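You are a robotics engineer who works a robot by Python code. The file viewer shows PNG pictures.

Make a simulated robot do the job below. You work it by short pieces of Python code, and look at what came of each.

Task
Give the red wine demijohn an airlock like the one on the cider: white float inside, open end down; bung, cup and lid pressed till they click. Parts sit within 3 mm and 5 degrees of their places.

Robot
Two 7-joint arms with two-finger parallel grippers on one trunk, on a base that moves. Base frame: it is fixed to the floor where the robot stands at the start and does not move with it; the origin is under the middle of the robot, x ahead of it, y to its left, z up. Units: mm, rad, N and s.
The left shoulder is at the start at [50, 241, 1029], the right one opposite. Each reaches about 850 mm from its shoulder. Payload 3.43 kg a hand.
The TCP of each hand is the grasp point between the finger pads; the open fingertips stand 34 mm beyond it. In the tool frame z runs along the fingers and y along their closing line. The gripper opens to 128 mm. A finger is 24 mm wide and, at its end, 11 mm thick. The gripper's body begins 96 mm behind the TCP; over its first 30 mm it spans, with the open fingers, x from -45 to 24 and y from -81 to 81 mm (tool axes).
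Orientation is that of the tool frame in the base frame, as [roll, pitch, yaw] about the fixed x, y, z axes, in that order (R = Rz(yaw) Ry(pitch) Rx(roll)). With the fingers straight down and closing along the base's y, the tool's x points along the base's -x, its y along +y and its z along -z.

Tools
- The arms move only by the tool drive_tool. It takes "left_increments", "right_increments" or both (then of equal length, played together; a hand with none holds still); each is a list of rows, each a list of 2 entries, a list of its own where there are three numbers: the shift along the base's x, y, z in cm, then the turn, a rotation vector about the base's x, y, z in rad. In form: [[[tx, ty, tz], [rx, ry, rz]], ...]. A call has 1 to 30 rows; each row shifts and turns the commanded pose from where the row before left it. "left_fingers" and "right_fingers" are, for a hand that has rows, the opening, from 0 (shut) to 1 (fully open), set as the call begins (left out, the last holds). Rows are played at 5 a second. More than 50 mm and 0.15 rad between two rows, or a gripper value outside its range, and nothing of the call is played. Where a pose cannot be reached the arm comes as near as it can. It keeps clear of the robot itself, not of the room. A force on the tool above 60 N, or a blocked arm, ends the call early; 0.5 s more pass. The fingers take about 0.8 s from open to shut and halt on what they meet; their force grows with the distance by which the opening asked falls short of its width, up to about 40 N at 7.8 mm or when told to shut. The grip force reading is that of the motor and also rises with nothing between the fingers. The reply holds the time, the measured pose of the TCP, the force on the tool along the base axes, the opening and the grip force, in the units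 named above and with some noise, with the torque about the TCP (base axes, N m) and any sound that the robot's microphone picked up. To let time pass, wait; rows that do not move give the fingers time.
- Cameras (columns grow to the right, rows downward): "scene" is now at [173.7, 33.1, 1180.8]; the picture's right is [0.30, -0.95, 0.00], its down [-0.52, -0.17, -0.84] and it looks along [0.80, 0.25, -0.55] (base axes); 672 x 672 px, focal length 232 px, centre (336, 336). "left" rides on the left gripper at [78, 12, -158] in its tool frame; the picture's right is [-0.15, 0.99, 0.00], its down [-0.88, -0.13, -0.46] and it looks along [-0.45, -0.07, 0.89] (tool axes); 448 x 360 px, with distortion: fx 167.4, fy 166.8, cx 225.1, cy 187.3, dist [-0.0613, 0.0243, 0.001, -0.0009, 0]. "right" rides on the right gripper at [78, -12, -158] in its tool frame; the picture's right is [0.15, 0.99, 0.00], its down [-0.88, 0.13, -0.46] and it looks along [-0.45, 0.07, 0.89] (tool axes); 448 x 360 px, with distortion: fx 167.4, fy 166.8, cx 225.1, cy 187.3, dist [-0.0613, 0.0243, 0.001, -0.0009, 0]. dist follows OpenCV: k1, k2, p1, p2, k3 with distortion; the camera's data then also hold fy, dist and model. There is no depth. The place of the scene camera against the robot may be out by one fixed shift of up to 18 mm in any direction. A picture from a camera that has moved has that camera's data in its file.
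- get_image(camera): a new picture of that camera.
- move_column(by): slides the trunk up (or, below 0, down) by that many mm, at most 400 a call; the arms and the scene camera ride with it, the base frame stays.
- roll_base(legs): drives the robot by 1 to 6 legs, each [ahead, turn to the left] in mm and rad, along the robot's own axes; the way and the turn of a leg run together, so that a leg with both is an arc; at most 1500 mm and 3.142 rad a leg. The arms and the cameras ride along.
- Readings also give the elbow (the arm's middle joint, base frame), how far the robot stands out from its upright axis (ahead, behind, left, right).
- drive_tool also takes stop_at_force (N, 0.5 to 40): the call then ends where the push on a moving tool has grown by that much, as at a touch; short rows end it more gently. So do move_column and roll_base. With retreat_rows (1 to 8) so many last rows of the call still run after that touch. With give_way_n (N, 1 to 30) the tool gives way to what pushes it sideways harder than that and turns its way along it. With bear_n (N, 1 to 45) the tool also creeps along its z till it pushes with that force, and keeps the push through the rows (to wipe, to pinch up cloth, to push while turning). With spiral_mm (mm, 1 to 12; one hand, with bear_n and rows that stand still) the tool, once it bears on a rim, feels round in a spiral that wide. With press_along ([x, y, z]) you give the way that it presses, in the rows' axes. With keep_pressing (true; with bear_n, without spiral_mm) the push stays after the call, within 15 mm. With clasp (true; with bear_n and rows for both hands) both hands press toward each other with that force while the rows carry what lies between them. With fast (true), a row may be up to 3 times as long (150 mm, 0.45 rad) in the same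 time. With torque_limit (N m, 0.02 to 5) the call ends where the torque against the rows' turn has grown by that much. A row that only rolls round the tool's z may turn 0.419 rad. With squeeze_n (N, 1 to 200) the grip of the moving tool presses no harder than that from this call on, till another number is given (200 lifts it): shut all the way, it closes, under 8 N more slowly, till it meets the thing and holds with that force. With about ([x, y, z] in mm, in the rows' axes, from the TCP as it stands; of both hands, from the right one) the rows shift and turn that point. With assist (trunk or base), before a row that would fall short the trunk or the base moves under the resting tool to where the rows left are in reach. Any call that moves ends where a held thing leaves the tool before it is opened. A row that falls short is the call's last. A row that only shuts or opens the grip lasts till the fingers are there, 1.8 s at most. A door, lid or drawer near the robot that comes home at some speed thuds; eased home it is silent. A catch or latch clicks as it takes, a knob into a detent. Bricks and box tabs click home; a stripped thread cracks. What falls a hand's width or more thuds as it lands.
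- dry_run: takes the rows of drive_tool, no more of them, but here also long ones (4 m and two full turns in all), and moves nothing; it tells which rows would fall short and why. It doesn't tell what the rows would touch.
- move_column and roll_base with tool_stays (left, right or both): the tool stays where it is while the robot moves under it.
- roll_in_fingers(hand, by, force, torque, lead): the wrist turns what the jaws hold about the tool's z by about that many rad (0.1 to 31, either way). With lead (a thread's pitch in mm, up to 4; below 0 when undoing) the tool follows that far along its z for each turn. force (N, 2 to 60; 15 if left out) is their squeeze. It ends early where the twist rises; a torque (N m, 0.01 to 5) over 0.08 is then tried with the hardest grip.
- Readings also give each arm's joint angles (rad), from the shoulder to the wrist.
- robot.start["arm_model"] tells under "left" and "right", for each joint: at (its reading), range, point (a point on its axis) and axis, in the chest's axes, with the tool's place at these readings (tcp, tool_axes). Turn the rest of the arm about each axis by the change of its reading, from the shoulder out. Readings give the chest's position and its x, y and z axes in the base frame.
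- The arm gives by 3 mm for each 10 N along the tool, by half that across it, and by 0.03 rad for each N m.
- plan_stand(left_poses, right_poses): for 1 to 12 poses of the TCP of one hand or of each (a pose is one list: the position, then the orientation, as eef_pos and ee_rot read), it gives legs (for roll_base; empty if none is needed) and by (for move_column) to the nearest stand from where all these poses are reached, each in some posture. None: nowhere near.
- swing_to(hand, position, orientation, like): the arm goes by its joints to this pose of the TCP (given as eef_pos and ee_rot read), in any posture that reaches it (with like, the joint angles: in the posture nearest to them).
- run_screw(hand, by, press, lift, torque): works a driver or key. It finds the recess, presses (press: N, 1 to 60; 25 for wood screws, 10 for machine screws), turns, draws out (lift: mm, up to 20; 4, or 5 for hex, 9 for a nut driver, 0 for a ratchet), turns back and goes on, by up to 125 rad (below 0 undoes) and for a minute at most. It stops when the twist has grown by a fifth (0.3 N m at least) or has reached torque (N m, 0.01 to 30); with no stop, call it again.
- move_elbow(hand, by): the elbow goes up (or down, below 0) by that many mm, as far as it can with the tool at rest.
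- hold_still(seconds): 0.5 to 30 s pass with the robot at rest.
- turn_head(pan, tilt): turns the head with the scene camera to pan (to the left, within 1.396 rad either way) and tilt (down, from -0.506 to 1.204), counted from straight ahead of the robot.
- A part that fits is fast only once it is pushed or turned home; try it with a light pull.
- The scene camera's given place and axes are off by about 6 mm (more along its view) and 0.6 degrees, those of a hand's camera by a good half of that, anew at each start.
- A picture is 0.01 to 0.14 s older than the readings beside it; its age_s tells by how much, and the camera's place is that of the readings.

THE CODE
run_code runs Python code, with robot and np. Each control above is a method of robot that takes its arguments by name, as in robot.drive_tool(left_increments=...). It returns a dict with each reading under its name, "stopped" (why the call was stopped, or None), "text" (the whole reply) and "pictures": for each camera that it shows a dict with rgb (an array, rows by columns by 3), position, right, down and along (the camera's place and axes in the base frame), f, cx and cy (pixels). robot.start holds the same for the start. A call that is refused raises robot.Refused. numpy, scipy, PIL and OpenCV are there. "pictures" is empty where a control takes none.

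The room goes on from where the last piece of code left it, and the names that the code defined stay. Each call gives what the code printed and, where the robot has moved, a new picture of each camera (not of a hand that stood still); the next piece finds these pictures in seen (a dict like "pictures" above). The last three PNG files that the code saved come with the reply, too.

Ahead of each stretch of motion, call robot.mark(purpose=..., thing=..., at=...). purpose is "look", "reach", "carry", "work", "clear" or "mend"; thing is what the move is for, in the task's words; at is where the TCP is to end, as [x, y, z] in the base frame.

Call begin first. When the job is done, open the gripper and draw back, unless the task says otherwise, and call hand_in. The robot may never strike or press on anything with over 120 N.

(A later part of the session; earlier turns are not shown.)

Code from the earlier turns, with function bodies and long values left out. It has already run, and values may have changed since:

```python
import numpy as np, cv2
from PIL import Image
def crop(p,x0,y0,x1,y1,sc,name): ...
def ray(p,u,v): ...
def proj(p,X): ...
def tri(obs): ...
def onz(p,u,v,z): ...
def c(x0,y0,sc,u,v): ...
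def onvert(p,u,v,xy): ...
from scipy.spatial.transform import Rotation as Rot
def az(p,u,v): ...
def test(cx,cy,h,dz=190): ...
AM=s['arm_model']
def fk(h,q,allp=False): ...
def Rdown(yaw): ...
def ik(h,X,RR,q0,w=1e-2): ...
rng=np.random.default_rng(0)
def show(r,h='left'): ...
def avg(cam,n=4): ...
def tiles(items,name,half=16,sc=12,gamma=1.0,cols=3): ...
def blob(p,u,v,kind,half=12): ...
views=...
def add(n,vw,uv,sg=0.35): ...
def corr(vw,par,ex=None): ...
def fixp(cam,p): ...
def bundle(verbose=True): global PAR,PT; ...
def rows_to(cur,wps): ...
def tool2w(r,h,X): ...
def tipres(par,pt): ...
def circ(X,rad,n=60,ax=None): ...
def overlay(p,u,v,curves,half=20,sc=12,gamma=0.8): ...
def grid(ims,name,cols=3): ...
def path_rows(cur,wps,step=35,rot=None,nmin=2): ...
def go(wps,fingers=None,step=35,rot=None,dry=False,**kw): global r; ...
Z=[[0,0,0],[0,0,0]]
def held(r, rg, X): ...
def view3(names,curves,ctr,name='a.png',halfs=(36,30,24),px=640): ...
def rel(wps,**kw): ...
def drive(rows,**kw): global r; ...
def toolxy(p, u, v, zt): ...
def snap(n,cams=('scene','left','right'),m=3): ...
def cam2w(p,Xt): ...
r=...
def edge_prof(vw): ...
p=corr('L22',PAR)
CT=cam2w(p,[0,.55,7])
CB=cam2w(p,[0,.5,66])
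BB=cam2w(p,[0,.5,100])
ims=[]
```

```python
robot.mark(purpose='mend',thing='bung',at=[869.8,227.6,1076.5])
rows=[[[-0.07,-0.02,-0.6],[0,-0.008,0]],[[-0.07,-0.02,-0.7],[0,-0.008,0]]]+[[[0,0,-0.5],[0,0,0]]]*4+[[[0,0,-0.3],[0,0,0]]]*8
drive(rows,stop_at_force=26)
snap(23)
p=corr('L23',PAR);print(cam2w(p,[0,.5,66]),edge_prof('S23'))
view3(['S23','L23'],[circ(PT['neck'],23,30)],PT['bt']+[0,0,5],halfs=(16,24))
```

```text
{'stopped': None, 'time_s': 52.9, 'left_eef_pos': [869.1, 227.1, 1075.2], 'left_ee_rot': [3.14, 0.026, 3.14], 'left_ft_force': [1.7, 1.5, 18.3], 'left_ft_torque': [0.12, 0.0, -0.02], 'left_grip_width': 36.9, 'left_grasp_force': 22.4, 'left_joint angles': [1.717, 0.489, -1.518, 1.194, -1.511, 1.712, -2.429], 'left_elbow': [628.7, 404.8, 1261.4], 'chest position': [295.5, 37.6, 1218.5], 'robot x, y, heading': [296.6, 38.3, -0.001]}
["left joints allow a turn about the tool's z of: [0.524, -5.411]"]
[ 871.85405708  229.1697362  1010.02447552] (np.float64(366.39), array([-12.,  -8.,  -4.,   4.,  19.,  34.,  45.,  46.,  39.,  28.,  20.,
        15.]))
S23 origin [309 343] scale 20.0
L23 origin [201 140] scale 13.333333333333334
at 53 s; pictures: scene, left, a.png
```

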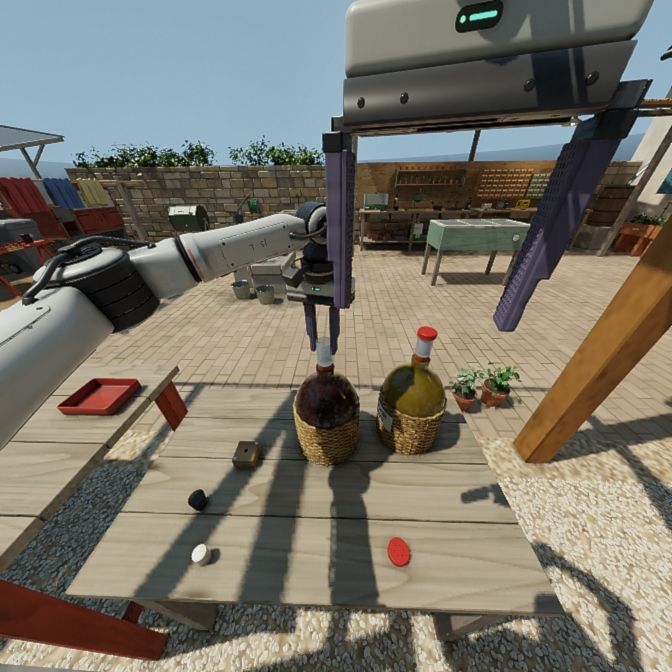

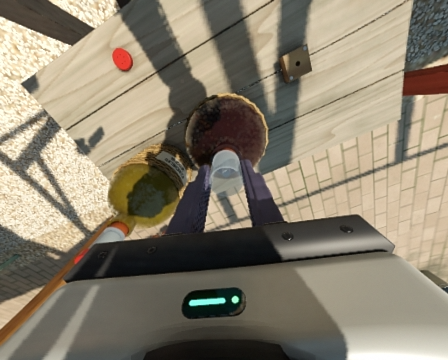

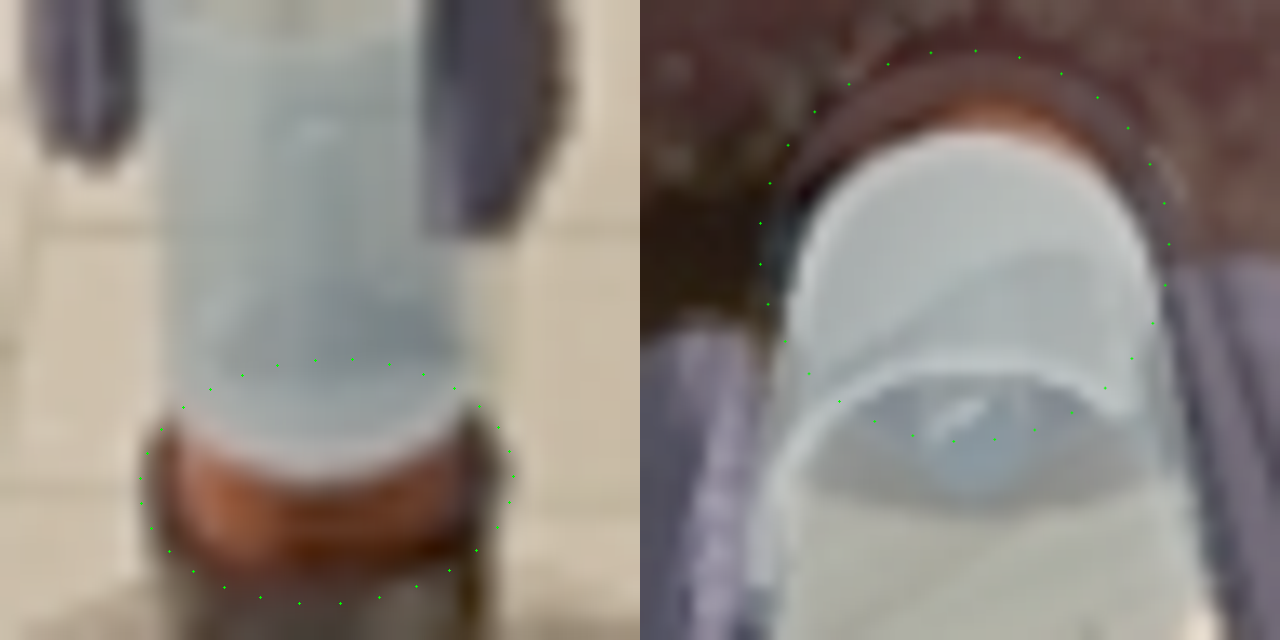

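```python
robot.mark(purpose='mend',thing='bung',at=[871.6,227.6,1031.5])
drive([[[0.03,0,0.5],[0,0.004,0]],[[0.04,0,0.5],[0,0.004,0]]])
drive([Z],left_fingers=0.37)
x,y,z=r['left_eef_pos']
drive([[[0.04,0,-0.8],[0,0.004,0]],[[0.04,0,-1.4],[0,0.004,0]],[[0,0,-1.4],[0,0,0]],[[0,0,-0.75],[0,0,0]]])
snap(24)
p=corr('L24',PAR);print(cam2w(p,[0,0,0]),cam2w(p,[0,0,34]),edge_prof('S24'))
view3(['S24','L24','R24'],[circ(PT['neck'],23,30),circ(PT['bt'],18.7,30),circ(PT['bt']+[0,0,59],18.7,30)],PT['bt']+[0,0,25],halfs=(24,40,20))
```

```text
{'stopped': None, 'time_s': 53.6, 'left_eef_pos': [871.3, 227.2, 1075.2], 'left_ee_rot': [-3.14, 0.015, 3.14], 'left_ft_force': [1.8, 0.1, -0.8], 'left_ft_torque': [0.0, -0.16, 0.03], 'left_grip_width': 36.9, 'left_grasp_force': 23.3, 'left_joint angles': [1.719, 0.485, -1.518, 1.182, -1.504, 1.721, -2.435], 'left_elbow': [629.5, 402.9, 1260.3], 'chest position': [297.8, 38.0, 1218.9], 'robot x, y, heading': [296.6, 38.3, -0.001]}
["left joints allow a turn about the tool's z of: [0.524, -5.411]"]
{'stopped': None, 'time_s': 54.4, 'left_eef_pos': [869.8, 227.1, 1075.6], 'left_ee_rot': [-3.134, 0.007, 3.141], 'left_ft_force': [0.8, -0.3, 0.8], 'left_ft_torque': [0.01, 0.03, -0.01], 'left_grip_width': 46.9, 'left_grasp_force': 0.1, 'left_joint angles': [1.717, 0.482, -1.517, 1.173, -1.497, 1.724, -2.44], 'left_elbow': [628.8, 403.2, 1262.3], 'chest position': [297.6, 38.0, 1219.1], 'robot x, y, heading': [296.6, 38.3, -0.001]}
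['left_mean force: [0.91, 0.39, 0.18]', 'right_mean force: [0.03, -0.08, -0.37]', "left joints allow a turn about the tool's z of: [0.524, -5.411]"]
{'stopped': None, 'time_s': 55.6, 'left_eef_pos': [870.3, 225.7, 1032.4], 'left_ee_rot': [3.137, 0.003, 3.138], 'left_ft_force': [0.0, 0.1, 0.1], 'left_ft_torque': [-0.02, 0.0, 0.01], 'left_grip_width': 46.9, 'left_grasp_force': 0.1, 'left_joint angles': [1.649, 0.49, -1.541, 1.201, -1.536, 1.656, -2.428], 'left_elbow': [630.8, 406.7, 1242.0], 'chest position': [297.6, 38.0, 1219.2], 'robot x, y, heading': [296.6, 38.3, -0.001]}
["left joints allow a turn about the tool's z of: [0.524, -5.411]"]
[ 871.9272393   225.50076523 1032.35597377] [872.00970311 225.61512466 998.3562661 ] (np.float64(366.11), array([-12., -10.,  -4.,   6.,  20.,  33.,  39.,  38.,  32.,  25.,  19.,
        14.]))
S24 origin [300 328] scale 13.333333333333334
L24 origin [187 144] scale 8.0
R24 origin [252 191] scale 16.0
at 56 s; pictures: scene, left, a.png
```

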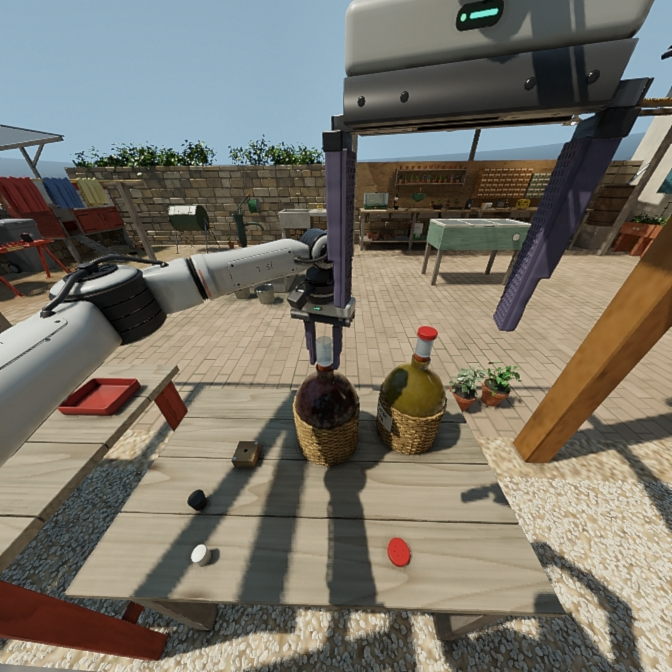

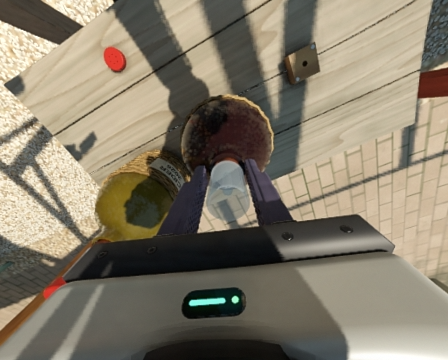

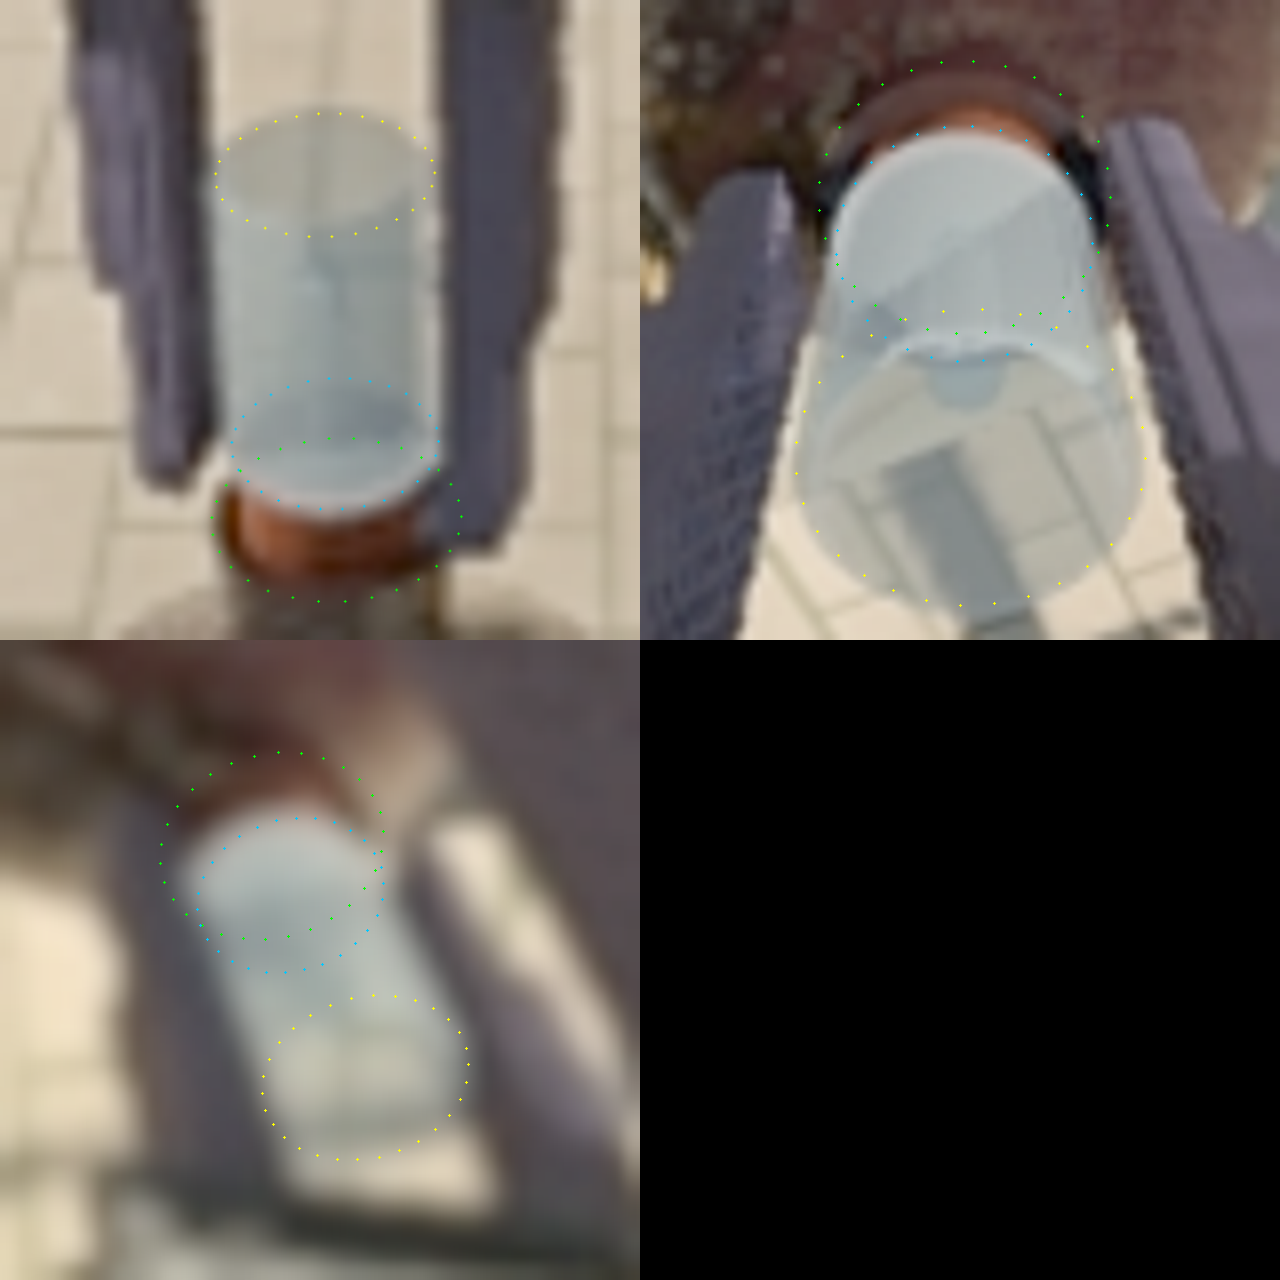

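```python
drive([[[0.03,0.17,-0.05],[0,0,0]]]+[Z]*4,left_fingers=0.0,squeeze_n=200)
drive([[[0,0.012,-0.3],[0,0,0]]]*7+[Z,Z],stop_at_force=38)
snap(25)
p=corr('L25',PAR);print(cam2w(p,[0,0,0]),cam2w(p,[0,0,34]),edge_prof('S25'))
view3(['S25','L25'],[circ(PT['neck'],23,30),circ(PT['bt'],18.7,30),circ(PT['bt']+[0,0,59],18.7,30)],PT['bt']+[0,0,25],halfs=(24,40,20))
```

```text
{'stopped': None, 'time_s': 56.7, 'left_eef_pos': [870.4, 227.2, 1032.9], 'left_ee_rot': [3.139, -0.002, 3.14], 'left_ft_force': [-0.1, 0.4, -0.5], 'left_ft_torque': [0.0, 0.0, 0.02], 'left_grip_width': 37.2, 'left_grasp_force': 39.6, 'left_joint angles': [1.648, 0.489, -1.539, 1.189, -1.531, 1.662, -2.438], 'left_elbow': [632.0, 406.6, 1237.8], 'chest position': [297.6, 38.0, 1219.2], 'robot x, y, heading': [296.6, 38.3, -0.001]}
['left_mean force: [0.3, 0.1, 0.02]', 'right_mean force: [-0.08, 0.14, 0.03]', "left joints allow a turn about the tool's z of: [0.524, -5.411]"]
{'stopped': None, 'time_s': 58.7, 'left_eef_pos': [870.0, 227.1, 1032.7], 'left_ee_rot': [3.14, 0.006, 3.14], 'left_ft_force': [-3.5, 3.8, 36.0], 'left_ft_torque': [0.15, 0.39, -0.02], 'left_grip_width': 37.2, 'left_grasp_force': 40.1, 'left_joint angles': [1.642, 0.489, -1.538, 1.185, -1.538, 1.655, -2.442], 'left_elbow': [631.4, 404.0, 1238.5], 'chest position': [293.8, 37.5, 1218.7], 'robot x, y, heading': [296.6, 38.3, -0.001]}
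['left_mean force: [-2.63, 2.82, 37.5]', 'right_mean force: [0.06, 0.45, 0.05]', "left joints allow a turn about the tool's z of: [0.524, -5.411]"]
[ 871.85301078  228.61375527 1031.56618897] [872.05092617 228.61452837 997.56676502] (np.float64(366.2), array([-12., -10.,  -6.,   2.,  17.,  30.,  38.,  38.,  32.,  25.,  19.,
        16.]))
S25 origin [301 328] scale 13.333333333333334
L25 origin [184 145] scale 8.0
at 59 s; pictures: scene, right, left, a.png
```

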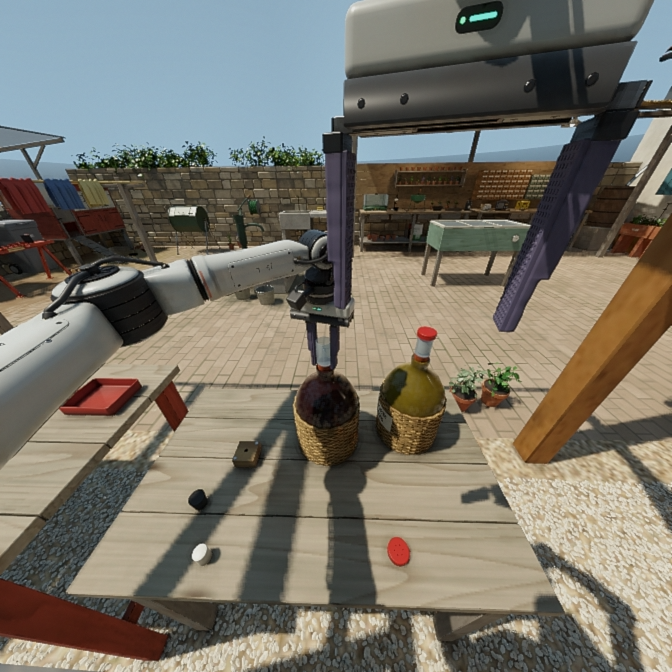

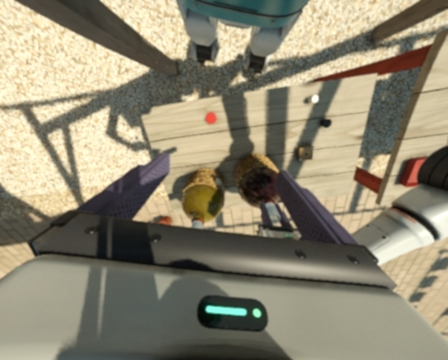

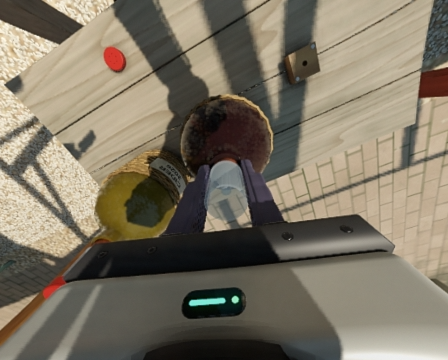

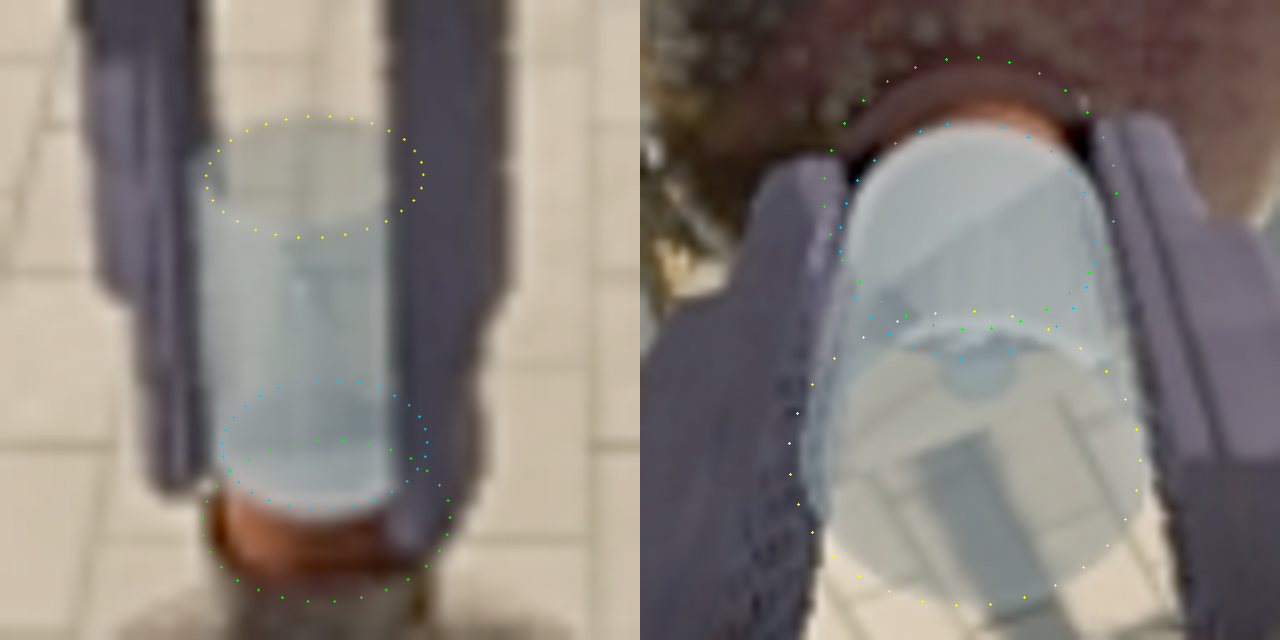

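```python
CH=np.array([297.6,38.1,1219.0])
qr=np.array(r['right_joint angles']);rgR=np.array(AM['right']['range'])
N=np.array([871.3,227.7,1008.5])
def Rside(a,up):
    z=np.array([np.cos(a),np.sin(a),0]);x=np.array([0,0,1. if up else -1.]);return np.stack([x,np.cross(z,x),z],1)
for up in (False,True):
  for a in (0.5,0.7,0.9,1.1):
    RR=Rside(a,up);X=N-15*RR[:,2]
    sol=[]
    for k in range(14):
        q0_=qr if k==0 else rng.uniform(rgR[:,0],rgR[:,1])
        q,e=ik('right',X-CH,RR,q0_)
        if e<0.5:
            q,e=ik('right',X-CH,RR,q);sol.append((np.abs(q-qr).sum(),np.minimum(q-rgR[:,0],rgR[:,1]-q).min(),q))
    sol.sort(key=lambda t:t[0])
    for d_,m_,q in sol[:2]: print(up,a,round(d_,1),round(m_,2),q.round(2),(fk('right',q,True)[2][3]+CH).round())
```

```text
False 0.5 8.1 0.3 [ 0.53 -0.1  -1.05  1.45 -0.84 -0.64  1.19] [ 511. -154.  959.]
False 0.5 8.7 0.41 [ 1.04  0.01 -1.66  1.45 -0.61 -1.01  1.74] [ 615. -186. 1061.]
False 0.7 6.8 0.42 [ 0.91  0.12 -1.45  1.49  2.44  0.64 -1.51] [ 594. -221. 1031.]
False 0.7 7.6 0.21 [ 1.52 -0.05 -2.22  1.49  2.65  1.02 -0.78] [ 655. -172. 1190.]
False 0.9 6.9 0.0 [ 0.6   0.06 -0.95  1.45 -2.86  0.19 -2.91] [ 533. -205.  970.]
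False 0.9 6.9 0.0 [ 0.6   0.06 -0.95  1.45 -2.86  0.19 -2.91] [ 533. -205.  969.]
False 1.1 6.1 0.0 [ 0.92  0.21 -1.31  1.33 -2.86 -0.07 -2.49] [ 596. -248. 1038.]
False 1.1 6.1 0.0 [ 0.98  0.22 -1.39  1.33 -2.28 -0.1  -3.  ] [ 604. -251. 1050.]
True 0.5 5.1 0.35 [ 0.63 -0.05 -1.17  1.45 -0.81 -0.72 -1.84] [ 534. -168.  973.]
True 0.5 5.4 0.29 [ 0.51 -0.11 -1.03  1.45 -0.85 -0.63 -1.98] [ 506. -151.  957.]
True 0.7 4.7 0.49 [ 0.74  0.09 -1.24  1.49 -0.68 -0.52 -1.76] [ 562. -211.  995.]
True 0.7 5.1 0.53 [ 0.98  0.13 -1.54  1.49 -0.69 -0.68 -1.42] [ 606. -223. 1047.]
True 0.9 4.4 0.58 [ 0.85  0.18 -1.29  1.45 -0.68 -0.26 -1.61] [ 582. -239. 1019.]
True 0.9 4.5 0.56 [ 0.8   0.16 -1.23  1.45 -0.58 -0.23 -1.78] [ 574. -234. 1008.]
True 1.1 4.1 0.58 [ 0.84  0.18 -1.18  1.33 -0.82  0.1  -1.49] [ 583. -241. 1020.]
True 1.1 5.2 0.61 [ 0.92  0.2  -1.3   1.33  0.14  0.07 -2.36] [ 595. -247. 1036.]
at 59 s; pictures: none, as the robot has not moved
```

```python
aR=0.85;RRs=Rside(aR,True);zR=RRs[:,2];eR=Rot.from_matrix(RRs).as_euler('xyz')
for back in (110,130):
    PRE=N-back*zR+[0,0,2]
    qpre,e=ik('right',PRE-CH,RRs,np.array([0.75,0.2,-1.3,1.9,-0.68,-0.42,-1.6]));print(PRE.round(),qpre.round(2),e)
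    for t in np.linspace(0,1,9):
        T,RR,pts=fk('right',qr+(qpre-qr)*t,True);T=T+CH
        print('  ',T.round(),'z',RR[:,2].round(2),'cam',(T+RR@[78,-12,-158]).round(),'tips',(T+RR@[0,70,34]).round(),(T+RR@[0,-70,34]).round(),'elb',(pts[3]+CH).round())
print(eR)
```

```text
[ 799.  145. 1010.] [ 0.76  0.44 -1.34  1.85 -0.66 -0.45 -1.66] 1.537715920050177e-07
   [ 670.   54. 1299.] z [-0.  0. -1.] cam [ 592.   42. 1457.] tips [ 670.  124. 1265.] [ 670.  -16. 1265.] elb [ 601. -206. 1399.]
   [ 678.  111. 1247.] z [-0.14  0.29 -0.95] cam [ 624.   53. 1404.] tips [ 675.  188. 1235.] [ 671.   54. 1195.] elb [ 628. -220. 1351.]
   [ 680.  162. 1213.] z [-0.26  0.55 -0.79] cam [ 645.   64. 1355.] tips [ 681.  240. 1223.] [ 660.  123. 1149.] elb [ 646. -234. 1299.]
   [ 684.  203. 1194.] z [-0.31  0.77 -0.56] cam [ 660.   73. 1311.] tips [ 698.  274. 1223.] [ 650.  184. 1127.] elb [ 654. -249. 1245.]
   [ 699.  227. 1181.] z [-0.25  0.92 -0.31] cam [ 671.   77. 1270.] tips [ 731.  287. 1221.] [ 651.  231. 1120.] elb [ 651. -263. 1191.]
   [ 725.  234. 1164.] z [-0.09  0.99 -0.08] cam [ 681.   77. 1229.] tips [ 776.  277. 1205.] [ 668.  260. 1117.] elb [ 639. -277. 1139.]
   [ 757.  222. 1132.] z [0.15 0.99 0.06] cam [ 688.   69. 1187.] tips [ 824.  245. 1166.] [ 701.  267. 1103.] elb [ 617. -291. 1091.]
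   [ 786.  192. 1081.] z [0.42 0.9  0.09] cam [ 691.   55. 1140.] tips [ 862.  193. 1099.] [ 739.  253. 1069.] elb [ 586. -304. 1048.]
   [ 799.  145. 1010.] z [0.66 0.75 0.  ] cam [ 685.   34. 1088.] tips [ 874.  124. 1011.] [ 769.  217. 1011.] elb [ 549. -318. 1012.]
[ 786.  130. 1010.] [ 0.73  0.5  -1.34  1.92 -0.67 -0.46 -1.66] 1.694580453057685e-07
   [ 670.   54. 1299.] z [-0.  0. -1.] cam [ 592.   42. 1457.] tips [ 670.  124. 1265.] [ 670.  -16. 1265.] elb [ 601. -206. 1399.]
   [ 678.  109. 1246.] z [-0.14  0.29 -0.95] cam [ 624.   51. 1403.] tips [ 675.  186. 1234.] [ 672.   52. 1193.] elb [ 629. -222. 1350.]
   [ 679.  158. 1211.] z [-0.26  0.55 -0.79] cam [ 645.   60. 1353.] tips [ 681.  236. 1221.] [ 660.  119. 1147.] elb [ 646. -239. 1297.]
   [ 683.  197. 1190.] z [-0.31  0.77 -0.56] cam [ 658.   67. 1307.] tips [ 697.  268. 1219.] [ 648.  178. 1123.] elb [ 653. -255. 1242.]
   [ 696.  220. 1177.] z [-0.25  0.92 -0.31] cam [ 668.   69. 1265.] tips [ 727.  279. 1217.] [ 648.  223. 1116.] elb [ 649. -271. 1187.]
   [ 720.  225. 1159.] z [-0.09  0.99 -0.08] cam [ 675.   67. 1225.] tips [ 770.  267. 1201.] [ 663.  250. 1112.] elb [ 635. -287. 1135.]
   [ 749.  211. 1129.] z [0.15 0.99 0.06] cam [ 680.   57. 1183.] tips [ 816.  233. 1162.] [ 693.  255. 1100.] elb [ 610. -303. 1087.]
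   [ 775.  178. 1079.] z [0.42 0.9  0.09] cam [ 680.   41. 1137.] tips [ 851.  179. 1097.] [ 728.  239. 1067.] elb [ 578. -319. 1046.]
   [ 786.  130. 1010.] z [0.66 0.75 0.  ] cam [ 672.   19. 1088.] tips [ 861.  109. 1011.] [ 755.  202. 1011.] elb [ 539. -334. 1012.]
[-2.29159265 -1.57079633  0.        ]
at 59 s; pictures: none, as the robot has not moved
```

```python
import warnings;warnings.filterwarnings('ignore')
Rcur=Rot.from_euler('xyz',r['right_ee_rot']);rv=(Rot.from_matrix(RRs)*Rcur.inv()).as_rotvec();print(rv,np.linalg.norm(rv))
cur=np.array([670.,53.5,1300.])
PRE=N-75*zR
rowsR=path_rows(cur,[[680,50,1180],[725,70,1060],N-130*zR+[0,0,4],PRE],step=30,rot=rv)
print(len(rowsR))
print(robot.dry_run(right_increments=rowsR)['text'])
q=qr.copy();X=cur.copy();Rr=Rcur
for t_,w_ in rowsR:
    X=X+np.array(t_)*10;Rr=Rot.from_rotvec(w_)*Rr;q,e=ik('right',X-CH,Rr.as_matrix(),q)
    print(X.round(),Rr.as_matrix()[:,2].round(2),q.round(2),round(e,1),(X+Rr.apply([78,-12,-158])).round(),(fk('right',q,True)[2][3]+CH).round())
```

```text
[ 1.7202069   0.77542993 -1.71226543] 2.54799063003059
20
every row is in reach
[ 670.   53. 1291.] [-0.01  0.04 -1.  ] [ 2.15  0.1  -1.3   1.29 -1.04  1.97 -1.71] 0.0 [ 594.   38. 1450.] [ 605. -216. 1393.]
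[ 671.   52. 1271.] [-0.04  0.12 -0.99] [ 2.09  0.18 -1.3   1.39 -1.02  1.87 -1.61] 0.0 [ 599.   30. 1431.] [ 613. -241. 1376.]
[ 672.   51. 1249.] [-0.07  0.22 -0.97] [ 2.02  0.27 -1.3   1.5  -1.02  1.76 -1.51] 0.0 [ 605.   20. 1410.] [ 619. -267. 1356.]
[ 674.   50. 1227.] [-0.08  0.32 -0.94] [ 1.95  0.35 -1.3   1.6  -1.03  1.64 -1.42] 0.0 [ 610.   11. 1387.] [ 622. -293. 1334.]
[ 677.   50. 1205.] [-0.09  0.41 -0.91] [ 1.88  0.44 -1.3   1.7  -1.05  1.52 -1.34] 0.0 [ 615.    2. 1364.] [ 621. -317. 1311.]
[ 680.   50. 1183.] [-0.08  0.5  -0.86] [ 1.8   0.52 -1.31  1.79 -1.08  1.39 -1.27] 0.0 [ 620.   -8. 1339.] [ 617. -341. 1287.]
[ 683.   51. 1162.] [-0.07  0.59 -0.81] [ 1.72  0.6  -1.32  1.88 -1.12  1.26 -1.21] 0.0 [ 624.  -16. 1314.] [ 611. -362. 1264.]
[ 689.   52. 1140.] [-0.04  0.67 -0.74] [ 1.64  0.67 -1.33  1.94 -1.17  1.12 -1.15] 0.0 [ 630.  -23. 1289.] [ 602. -380. 1241.]
[ 696.   55. 1120.] [-0.01  0.74 -0.68] [ 1.56  0.73 -1.35  1.99 -1.22  0.98 -1.1 ] 0.0 [ 635.  -28. 1263.] [ 593. -394. 1220.]
[ 704.   59. 1099.] [ 0.04  0.79 -0.61] [ 1.47  0.77 -1.38  2.03 -1.29  0.84 -1.04] 0.0 [ 641.  -32. 1237.] [ 583. -405. 1199.]
[ 713.   63. 1080.] [ 0.09  0.84 -0.53] [ 1.39  0.8  -1.4   2.05 -1.36  0.69 -0.98] 0.0 [ 647.  -34. 1212.] [ 575. -411. 1180.]
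[ 724.   69. 1062.] [ 0.15  0.88 -0.46] [ 1.31  0.81 -1.43  2.05 -1.45  0.54 -0.91] 0.0 [ 654.  -34. 1187.] [ 569. -413. 1162.]
[ 736.   79. 1046.] [ 0.21  0.9  -0.38] [ 1.23  0.79 -1.46  2.03 -1.57  0.4  -0.78] 0.0 [ 662.  -29. 1165.] [ 567. -410. 1144.]
[ 749.   91. 1033.] [ 0.28  0.91 -0.31] [ 1.1   0.75 -1.4   2.   -1.81  0.32 -0.56] 0.0 [ 670.  -20. 1145.] [ 563. -399. 1112.]
[ 763.  105. 1023.] [ 0.36  0.9  -0.24] [ 0.89  0.67 -1.24  1.96 -2.07  0.32 -0.37] 0.0 [ 677.   -9. 1127.] [ 550. -380. 1064.]
[ 777.  120. 1015.] [ 0.43  0.89 -0.17] [ 0.7   0.55 -1.09  1.92 -2.27  0.34 -0.26] 0.0 [ 685.    5. 1113.] [ 531. -350. 1016.]
[ 791.  136. 1011.] [ 0.51  0.86 -0.11] [ 0.55  0.41 -0.96  1.86 -2.43  0.36 -0.19] 0.0 [ 693.   21. 1102.] [ 510. -312.  978.]
[ 806.  153. 1009.] [ 0.58  0.81 -0.05] [ 0.43  0.25 -0.85  1.8  -2.57  0.36 -0.16] 0.0 [ 700.   39. 1094.] [ 487. -267.  949.]
[ 818.  166. 1009.] [ 0.64  0.77 -0.01] [ 0.35  0.12 -0.77  1.74 -2.68  0.34 -0.14] 0.0 [ 706.   55. 1088.] [ 467. -226.  933.]
[ 822.  171. 1008.] [ 0.66  0.75 -0.  ] [ 0.32  0.07 -0.75  1.71 -2.71  0.33 -0.14] 0.0 [ 709.   61. 1086.] [ 460. -211.  930.]
at 59 s; pictures: scene
```

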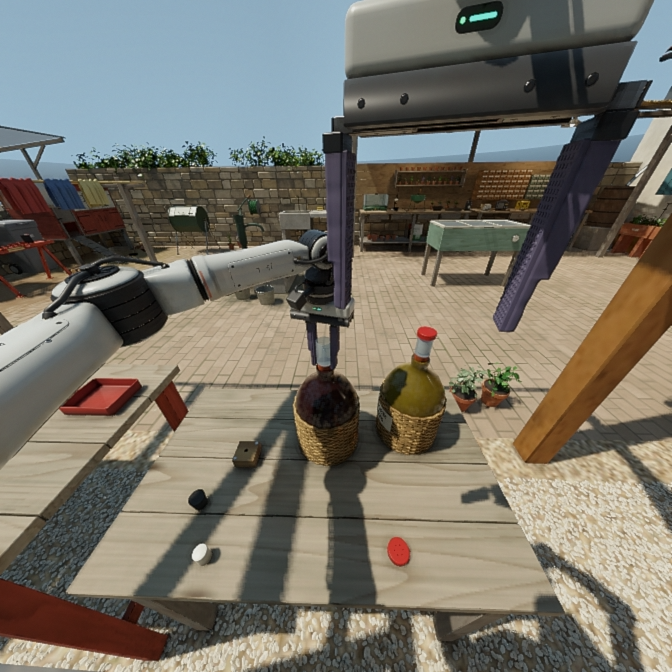

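```python
def segd(P,A,B):
    A=np.array(A,float);B=np.array(B,float);P=np.atleast_2d(P)
    t=np.clip((P-A)@(B-A)/((B-A)@(B-A)),0,1);return np.linalg.norm(P-(A+t[:,None]*(B-A)),axis=1)
HP=np.array([[x,y,z] for x in(-12,12) for y in(-42,42) for z in(34,-20,-60)]+[[x,y,z] for x in(-45,24) for y in(-95,0,95) for z in(-96,-160)]+[[100,y,z] for y in(-55,30) for z in(-140,-180)])
def clear(q,ltcp=1090):
    T,RR,pts=fk('right',q,True);P=T+CH+HP@RR.T
    dl=min((segd(P,[871,228,990],[871,228,ltcp+96])-45).min(),(segd(P,[865,228,ltcp+140],[865,228,ltcp+230])-100).min(),(segd(P,[793,200,ltcp+158],[793,280,ltcp+158])-35).min(),(segd(P,[871,228,ltcp+236],[631,404,1260])-55).min())
    dc=min((segd(P,[968,6,990],[968,6,1080])-25).min(),(segd(P,[968,6,750],[968,6,870])-95).min(),(segd(P,[871,228,750],[871,228,870])-95).min())
    arm=np.vstack([np.linspace(pts[1],pts[3],12),np.linspace(pts[3],pts[5],8)])+CH
    dp=np.hypot(np.clip(np.abs(arm[:,0]-412)-42,0,None),np.clip(arm[:,1]+343,0,None)).min()
    return dl,dc,dp
res=[]
for a in (0.45,0.6,0.75,0.9):
  for back in (90,130,170):
    for seed in ([0.3,0,-0.8,1.8,-1.0,-0.4,-1.6],[0.55,0.1,-1.1,1.8,-0.8,-0.5,-1.7],[0.3,-0.1,-0.7,1.8,-2.0,-0.4,-0.7],[1.5,0.1,-2.2,1.8,-0.5,-1.0,-0.8],[0.1,-0.2,-0.5,1.8,-1.6,-0.4,-1.6]):
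        RR=Rside(a,True);X=N-back*RR[:,2]
        q,e=ik('right',X-CH,RR,np.array(seed))
        if e>0.5: continue
        cl=np.array([clear(qr+(q-qr)*t) for t in np.linspace(0,1,17)]).min(0)
        res.append((min(cl[0]-30,cl[2]-90),a,back,q,cl))
res.sort(key=lambda t:-t[0])
for sc_,a,back,q,cl in res[:14]: print(a,back,q.round(2),cl.round(),(fk('right',q,True)[2][3]+CH).round())
```

```text
0.45 170 [-0.02  0.01 -1.01  1.99 -1.01 -0.67 -2.25] [ 13.  95. 139.] [ 353. -188.  909.]
0.45 170 [ 0.1   0.07 -1.1   1.99 -1.01 -0.79 -2.14] [  7.  95. 135.] [ 388. -208.  911.]
0.6 170 [ 0.21  0.26 -1.07  2.07 -0.76 -0.66 -2.16] [ 4. 95. 78.] [ 419. -265.  923.]
0.45 170 [ 0.18  0.11 -1.17  1.99 -1.   -0.87 -2.08] [  4.  95. 124.] [ 411. -219.  915.]
0.45 170 [ 0.27  0.14 -1.25  1.99 -0.98 -0.95 -2.01] [  2.  95. 114.] [ 437. -229.  923.]
0.6 170 [ 0.27  0.29 -1.12  2.07 -0.78 -0.71 -2.09] [ 1. 95. 69.] [ 435. -274.  930.]
0.45 130 [ 0.2   0.01 -1.07  1.87 -0.96 -0.77 -2.13] [ -7.  69. 139.] [ 418. -190.  917.]
0.6 170 [ 0.38  0.33 -1.23  2.07 -0.8  -0.79 -1.97] [-8. 95. 58.] [ 464. -286.  943.]
0.6 170 [ 0.38  0.33 -1.24  2.07 -0.8  -0.8  -1.96] [-8. 95. 57.] [ 465. -287.  944.]
0.6 130 [-0.26 -0.4  -0.51  1.94 -2.79  0.41 -0.81] [ -9.  69. 139.] [291. -73. 942.]
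0.45 130 [ 0.16 -0.01 -1.04  1.87 -0.96 -0.74 -2.16] [ -9.  69. 139.] [ 408. -184.  915.]
0.45 170 [ 1.27  0.03 -2.11  1.99 -0.48 -1.68 -1.23] [-12.  92. 139.] [ 641. -194. 1118.]
0.45 130 [ 0.09 -0.05 -0.98  1.87 -0.96 -0.66 -2.24] [-12.  69. 139.] [ 386. -170.  913.]
0.45 130 [ 0.36  0.09 -1.22  1.87 -0.92 -0.91 -1.98] [-13.  69. 132.] [ 463. -211.  931.]
at 59 s; pictures: none, as the robot has not moved
```

```python
def clear2(q):
    T,RR,pts=fk('right',q,True);P=T+CH+HP@RR.T
    dl,dc,dp=clear(q)
    dt=P[:,2].min()-760
    db=(np.hypot(np.clip(P[:,0]-CH[0]-170,0,None),np.clip(np.abs(P[:,1]-CH[1])-150,0,None))).min()
    return dl,dc,dp,dt,db
aR=0.7;RRs=Rside(aR,True);zR=RRs[:,2]
PRE=N-100*zR
for seed in ([0.3,0,-0.9,1.8,-0.9,-0.4,-1.9],[0.45,0.1,-1.1,1.8,-0.8,-0.5,-1.9]):
    qpre,e=ik('right',PRE-CH,RRs,np.array(seed));print(qpre.round(2),e,np.round(clear2(qpre)),(fk('right',qpre,True)[2][3]+CH).round())
from scipy.optimize import minimize
def pathcl(qm,n=9):
    return np.array([clear2(qr+(qm-qr)*t) for t in np.linspace(0.1,1,n)]+[clear2(qm+(qpre-qm)*t) for t in np.linspace(0,0.9,n)[1:]]).min(0)
def cost(qm):
    cl=pathcl(qm);need=np.array([70,45,110,30,50])
    return np.linalg.norm(qm-qr)+np.linalg.norm(qpre-qm)+0.003*(np.clip(need-cl,0,None)**2).sum()+50*(np.clip(0.15-np.minimum(qm-rgR[:,0],rgR[:,1]-qm),0,None)**2).sum()
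o=minimize(cost,np.array([0.9,0.1,-1.2,1.6,-1.0,1.4,-1.8]),method='Powell',options=dict(maxfev=700,xtol=0.02,ftol=0.003))
qm=o.x;print(qm.round(2),o.fun,pathcl(qm,20).round())
for A_,B_ in ((qr,qm),(qm,qpre)):
    for t in np.linspace(0,1,6):
        T,RR,pts=fk('right',A_+(B_-A_)*t,True);print((T+CH).round(),RR[:,2].round(2),(pts[3]+CH).round(),np.round(clear2(A_+(B_-A_)*t)))
```

```text
[ 0.46  0.23 -1.09  1.84 -0.59 -0.54 -2.09] 8.383904023178778e-07 [ 33.  54.  94. 203. 144.] [ 492. -257.  950.]
[ 0.52  0.26 -1.15  1.84 -0.62 -0.57 -1.99] 4.369195945081886e-07 [ 33.  54.  92. 203. 144.] [ 506. -265.  959.]
[ 1.98  0.18 -2.47  1.54 -1.34  1.89 -1.78] 9.71267249526203 [ 31.  93. 103.  46.  37.]
[ 670.   54. 1299.] [-0.  0. -1.] [ 601. -206. 1399.] [ 85. 316. 139. 505. 102.]
[ 710.   14. 1229.] [-0.   -0.2  -0.98] [ 610. -212. 1385.] [ 45. 242. 137. 427. 137.]
[ 737.  -42. 1163.] [-0.03 -0.4  -0.91] [ 618. -219. 1371.] [ 42. 191. 134. 354. 165.]
[ 750. -111. 1105.] [-0.09 -0.59 -0.8 ] [ 625. -227. 1356.] [ 92. 126. 130. 292. 185.]
[ 749. -188. 1060.] [-0.16 -0.74 -0.65] [ 631. -237. 1342.] [186. 108. 127. 245. 194.]
[ 733. -270. 1029.] [-0.22 -0.86 -0.47] [ 635. -247. 1327.] [283. 138. 123. 215. 193.]
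[ 733. -270. 1029.] [-0.22 -0.86 -0.47] [ 635. -247. 1327.] [283. 138. 123. 215. 193.]
[653. -91. 866.] [-0.34 -0.33 -0.88] [ 654. -248. 1244.] [176. 141. 124.  58. 137.]
[561. 115. 861.] [-0.51  0.38 -0.77] [ 649. -250. 1159.] [145. 127. 122.  55.  56.]
[563. 253. 964.] [-0.35  0.89 -0.28] [ 620. -254. 1079.] [131. 138. 118. 141.  41.]
[ 673.  267. 1045.] [0.21 0.97 0.09] [ 571. -259. 1011.] [ 93. 118. 111. 192.  78.]
[ 795.  163. 1008.] [0.76 0.64 0.  ] [ 506. -265.  959.] [ 33.  54.  92. 203. 144.]
at 59 s; pictures: none, as the robot has not moved
```

```python
def fkfast(Q,h='right'):
    m=AM[h];n=len(Q);Rm=np.tile(np.eye(3),(n,1,1));t=np.zeros((n,3));pts=[]
    for i in range(7):
        a=np.array(m['axis'][i]);a=a/np.linalg.norm(a);p=np.array(m['point'][i])
        pts.append(Rm@p+t+CH)
        Ri=Rot.from_rotvec(np.outer(Q[:,i]-m['at'][i],a)).as_matrix()
        t=np.einsum('nij,nj->ni',Rm,p-Ri@p)+t;Rm=Rm@Ri
    return Rm@np.array(m['tcp'])+t+CH,Rm@np.array(m['tool_axes']).T,pts
def clr(Q,ltcp=1090):
    T,RR,pts=fkfast(Q);P=(T[:,None]+np.einsum('nij,kj->nki',RR,HP)).reshape(-1,3);sh=(len(Q),-1)
    f=lambda A,B,rad:(segd(P,A,B)-rad).reshape(sh).min(1)
    dl=np.min([f([871,228,990],[871,228,ltcp+96],30),f([861,178,ltcp+130],[861,278,ltcp+130],45),f([871,228,ltcp+130],[871,228,ltcp+236],55),f([793,200,ltcp+158],[793,280,ltcp+158],30),f([871,228,ltcp+236],[631,404,1260],50)],0)
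    dc=np.min([f([968,6,990],[968,6,1080],25),f([968,6,750],[968,6,870],95),f([871,228,750],[871,228,870],95)],0)
    arm=np.stack([pts[1]+(pts[3]-pts[1])*t for t in np.linspace(0,1,12)],1)
    dp=np.hypot(np.clip(np.abs(arm[...,0]-412)-42,0,None),np.clip(arm[...,1]+343,0,None)).min(1)
    dt=P[:,2].reshape(sh).min(1)-745
    return np.stack([dl,dc,dp,dt],1),T,RR,pts[3]
qpre,e=ik('right',PRE-CH,RRs,np.array([0.2,-0.05,-0.8,1.8,-0.9,-0.4,-1.9]));print(qpre.round(2),clr(qpre[None])[0].round())
def seg(qm,n=14): return np.vstack([qr+np.outer(np.linspace(0,1,n),qm-qr),qm+np.outer(np.linspace(0,1,n),qpre-qm)])
def cost(qm):
    cl,T,RR,E=clr(seg(qm));cl=cl[1:-1].min(0);need=np.array([55,50,110,80])
    return np.linalg.norm(np.diff(T,axis=0),axis=1).sum()/150+np.linalg.norm(qm-qr)+np.linalg.norm(qpre-qm)+0.005*(np.clip(need-cl,0,None)**2).sum()+50*(np.clip(0.15-np.minimum(qm-rgR[:,0],rgR[:,1]-qm),0,None)**2).sum()
best=[]
for k in range(6):
    x0=(qr+qpre)/2+rng.normal(0,0.35,7)
    o=minimize(cost,x0,method='Nelder-Mead',options=dict(maxfev=900,adaptive=True));best.append((o.fun,o.x))
best.sort(key=lambda t:t[0]);print([round(b[0],2) for b in best]);qm=best[0][1];print(qm.round(2))
cl,T,RR,E=clr(seg(qm,6))
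for i in range(12): print(T[i].round(),RR[i][:,2].round(2),E[i].round(),cl[i].round())
print('direct',clr(qr+np.outer(np.linspace(0,1,30),qpre-qr))[0].min(0).round())
```

```text
[ 0.44  0.22 -1.06  1.84 -0.56 -0.52 -2.14] [[ 48.  54.  95. 218.]]
[np.float64(9.08), np.float64(9.74), np.float64(10.61), np.float64(12.15), np.float64(12.15), np.float64(12.77)]
[ 0.34  0.19 -1.05  2.03 -0.95 -0.23 -2.46]
[ 670.   54. 1299.] [-0.  0. -1.] [ 601. -206. 1399.] [123. 316. 139. 520.]
[ 656.  152. 1203.] [-0.28  0.41 -0.87] [ 648. -213. 1297.] [ 62. 254. 136. 407.]
[ 620.  229. 1169.] [-0.45  0.74 -0.49] [ 656. -221. 1185.] [ 50. 229. 133. 369.]
[ 611.  265. 1178.] [-0.36  0.93 -0.  ] [ 623. -230. 1078.] [ 48. 205. 129. 328.]
[ 646.  252. 1178.] [0.02 0.94 0.35] [ 555. -238.  990.] [ 53. 205. 121. 279.]
[ 694.  193. 1127.] [0.53 0.76 0.37] [ 459. -246.  932.] [ 71. 197.  97. 239.]
[ 694.  193. 1127.] [0.53 0.76 0.37] [ 459. -246.  932.] [ 71. 197.  97. 239.]
[ 717.  190. 1106.] [0.59 0.75 0.31] [ 465. -247.  935.] [ 80. 173.  96. 233.]
[ 738.  185. 1083.] [0.64 0.73 0.24] [ 470. -249.  937.] [ 62. 143.  96. 229.]
[ 758.  180. 1059.] [0.69 0.71 0.16] [ 475. -250.  940.] [ 49. 113.  95. 225.]
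[ 777.  172. 1034.] [0.73 0.68 0.08] [ 481. -252.  943.] [ 45.  81.  95. 221.]
[ 795.  163. 1008.] [0.76 0.64 0.  ] [ 486. -253.  945.] [ 48.  54.  95. 218.]
direct [-18.  54.  95. 218.]
at 59 s; pictures: none, as the robot has not moved
```

```python
robot.mark(purpose='mend',thing='cup',at=[871.3,227.6,1090.5])
rows=[[[0,-0.028,0.7],[0,0,0]]]*3
drive(rows,right_increments=[Z]*3,right_fingers=0.48)
drive([Z],left_fingers=0.37)
drive([[[0,0,0.8],[0,0,0]],[[0,0,1.45],[0,0,0]],[[0,0,1.4],[0,0,0]],[[0,0,0.75],[0,0,0]]])
drive([Z],left_fingers=0.0)
drive([[[0,0,0.7],[0,0,0]]]*2)
snap(26)
p=corr('L26',PAR);print(cam2w(p,[0,0,0]),edge_prof('S26'),r['right_grip_width'])
CB=PT['bt']+[0,0,13.5]
view3(['S26','L26'],[circ(PT['neck'],23,30),circ(CB,18.7,30),circ(CB+[0,0,59],18.7,30)],PT['bt']+[0,0,35],halfs=(24,32,20))
```

```text
{'stopped': None, 'time_s': 59.8, 'left_eef_pos': [870.9, 227.1, 1032.8], 'left_ee_rot': [3.141, -0.001, 3.139], 'left_ft_force': [-1.8, -0.8, 1.1], 'left_ft_torque': [0.02, 0.06, -0.01], 'left_grip_width': 37.2, 'left_grasp_force': 39.8, 'left_joint angles': [1.646, 0.489, -1.538, 1.187, -1.534, 1.662, -2.44], 'left_elbow': [631.5, 403.8, 1242.2], 'chest position': [297.1, 37.6, 1217.7], 'robot x, y, heading': [296.6, 38.3, -0.001]}
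["left joints allow a turn about the tool's z of: [0.524, -5.411]", "right joints allow a turn about the tool's z of: [5.411, -1.222]"]
{'stopped': None, 'time_s': 60.6, 'left_eef_pos': [870.8, 227.8, 1030.9], 'left_ee_rot': [3.141, -0.001, 3.139], 'left_ft_force': [-0.1, 0.1, 0.2], 'left_ft_torque': [0.0, -0.03, 0.01], 'left_grip_width': 47.1, 'left_grasp_force': 0.1, 'left_joint angles': [1.644, 0.489, -1.538, 1.189, -1.534, 1.66, -2.438], 'left_elbow': [631.4, 407.8, 1239.2], 'chest position': [297.4, 37.7, 1217.9], 'robot x, y, heading': [296.6, 38.3, -0.001]}
['left_mean force: [-0.26, -0.03, 1.01]', 'right_mean force: [-0.01, -0.29, -0.15]', "left joints allow a turn about the tool's z of: [0.524, -5.411]"]
{'stopped': None, 'time_s': 61.8, 'left_eef_pos': [871.2, 228.3, 1075.5], 'left_ee_rot': [3.141, -0.001, 3.139], 'left_ft_force': [0.2, 0.1, -0.5], 'left_ft_torque': [0.0, 0.01, 0.0], 'left_grip_width': 47.1, 'left_grasp_force': 0.0, 'left_joint angles': [1.716, 0.469, -1.51, 1.147, -1.503, 1.74, -2.454], 'left_elbow': [630.6, 400.7, 1259.9], 'chest position': [297.3, 37.7, 1217.9], 'robot x, y, heading': [296.6, 38.3, -0.001]}
["left joints allow a turn about the tool's z of: [0.524, -5.411]"]
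{'stopped': None, 'time_s': 63.0, 'left_eef_pos': [871.0, 228.3, 1075.7], 'left_ee_rot': [3.141, -0.001, 3.139], 'left_ft_force': [-0.1, -0.5, -0.1], 'left_ft_torque': [-0.01, 0.01, -0.01], 'left_grip_width': 36.9, 'left_grasp_force': 40.5, 'left_joint angles': [1.716, 0.469, -1.51, 1.147, -1.503, 1.74, -2.454], 'left_elbow': [630.6, 400.7, 1259.9], 'chest position': [297.3, 37.7, 1218.0], 'robot x, y, heading': [296.6, 38.3, -0.001]}
['left_mean force: [-0.09, -0.02, -0.01]', 'right_mean force: [-0.3, 0.13, 0.11]', "left joints allow a turn about the tool's z of: [0.524, -5.411]"]
{'stopped': None, 'time_s': 63.8, 'left_eef_pos': [870.1, 228.5, 1090.1], 'left_ee_rot': [3.141, -0.001, 3.137], 'left_ft_force': [0.2, 0.4, -0.6], 'left_ft_torque': [0.0, -0.01, -0.02], 'left_grip_width': 36.9, 'left_grasp_force': 39.9, 'left_joint angles': [1.737, 0.461, -1.503, 1.129, -1.494, 1.765, -2.461], 'left_elbow': [631.6, 397.6, 1267.0], 'chest position': [297.3, 37.7, 1217.9], 'robot x, y, heading': [296.6, 38.3, -0.001]}
["left joints allow a turn about the tool's z of: [0.524, -5.411]"]
[ 872.24319833  228.9694367  1089.9574133 ] (np.float64(361.58), array([33., 48., 53., 51., 47., 42., 36., 30., 24., 22., 19., 15.])) 61.3
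S26 origin [300 325] scale 13.333333333333334
L26 origin [192 136] scale 10.0
at 64 s; pictures: scene, right, left, a.png
```

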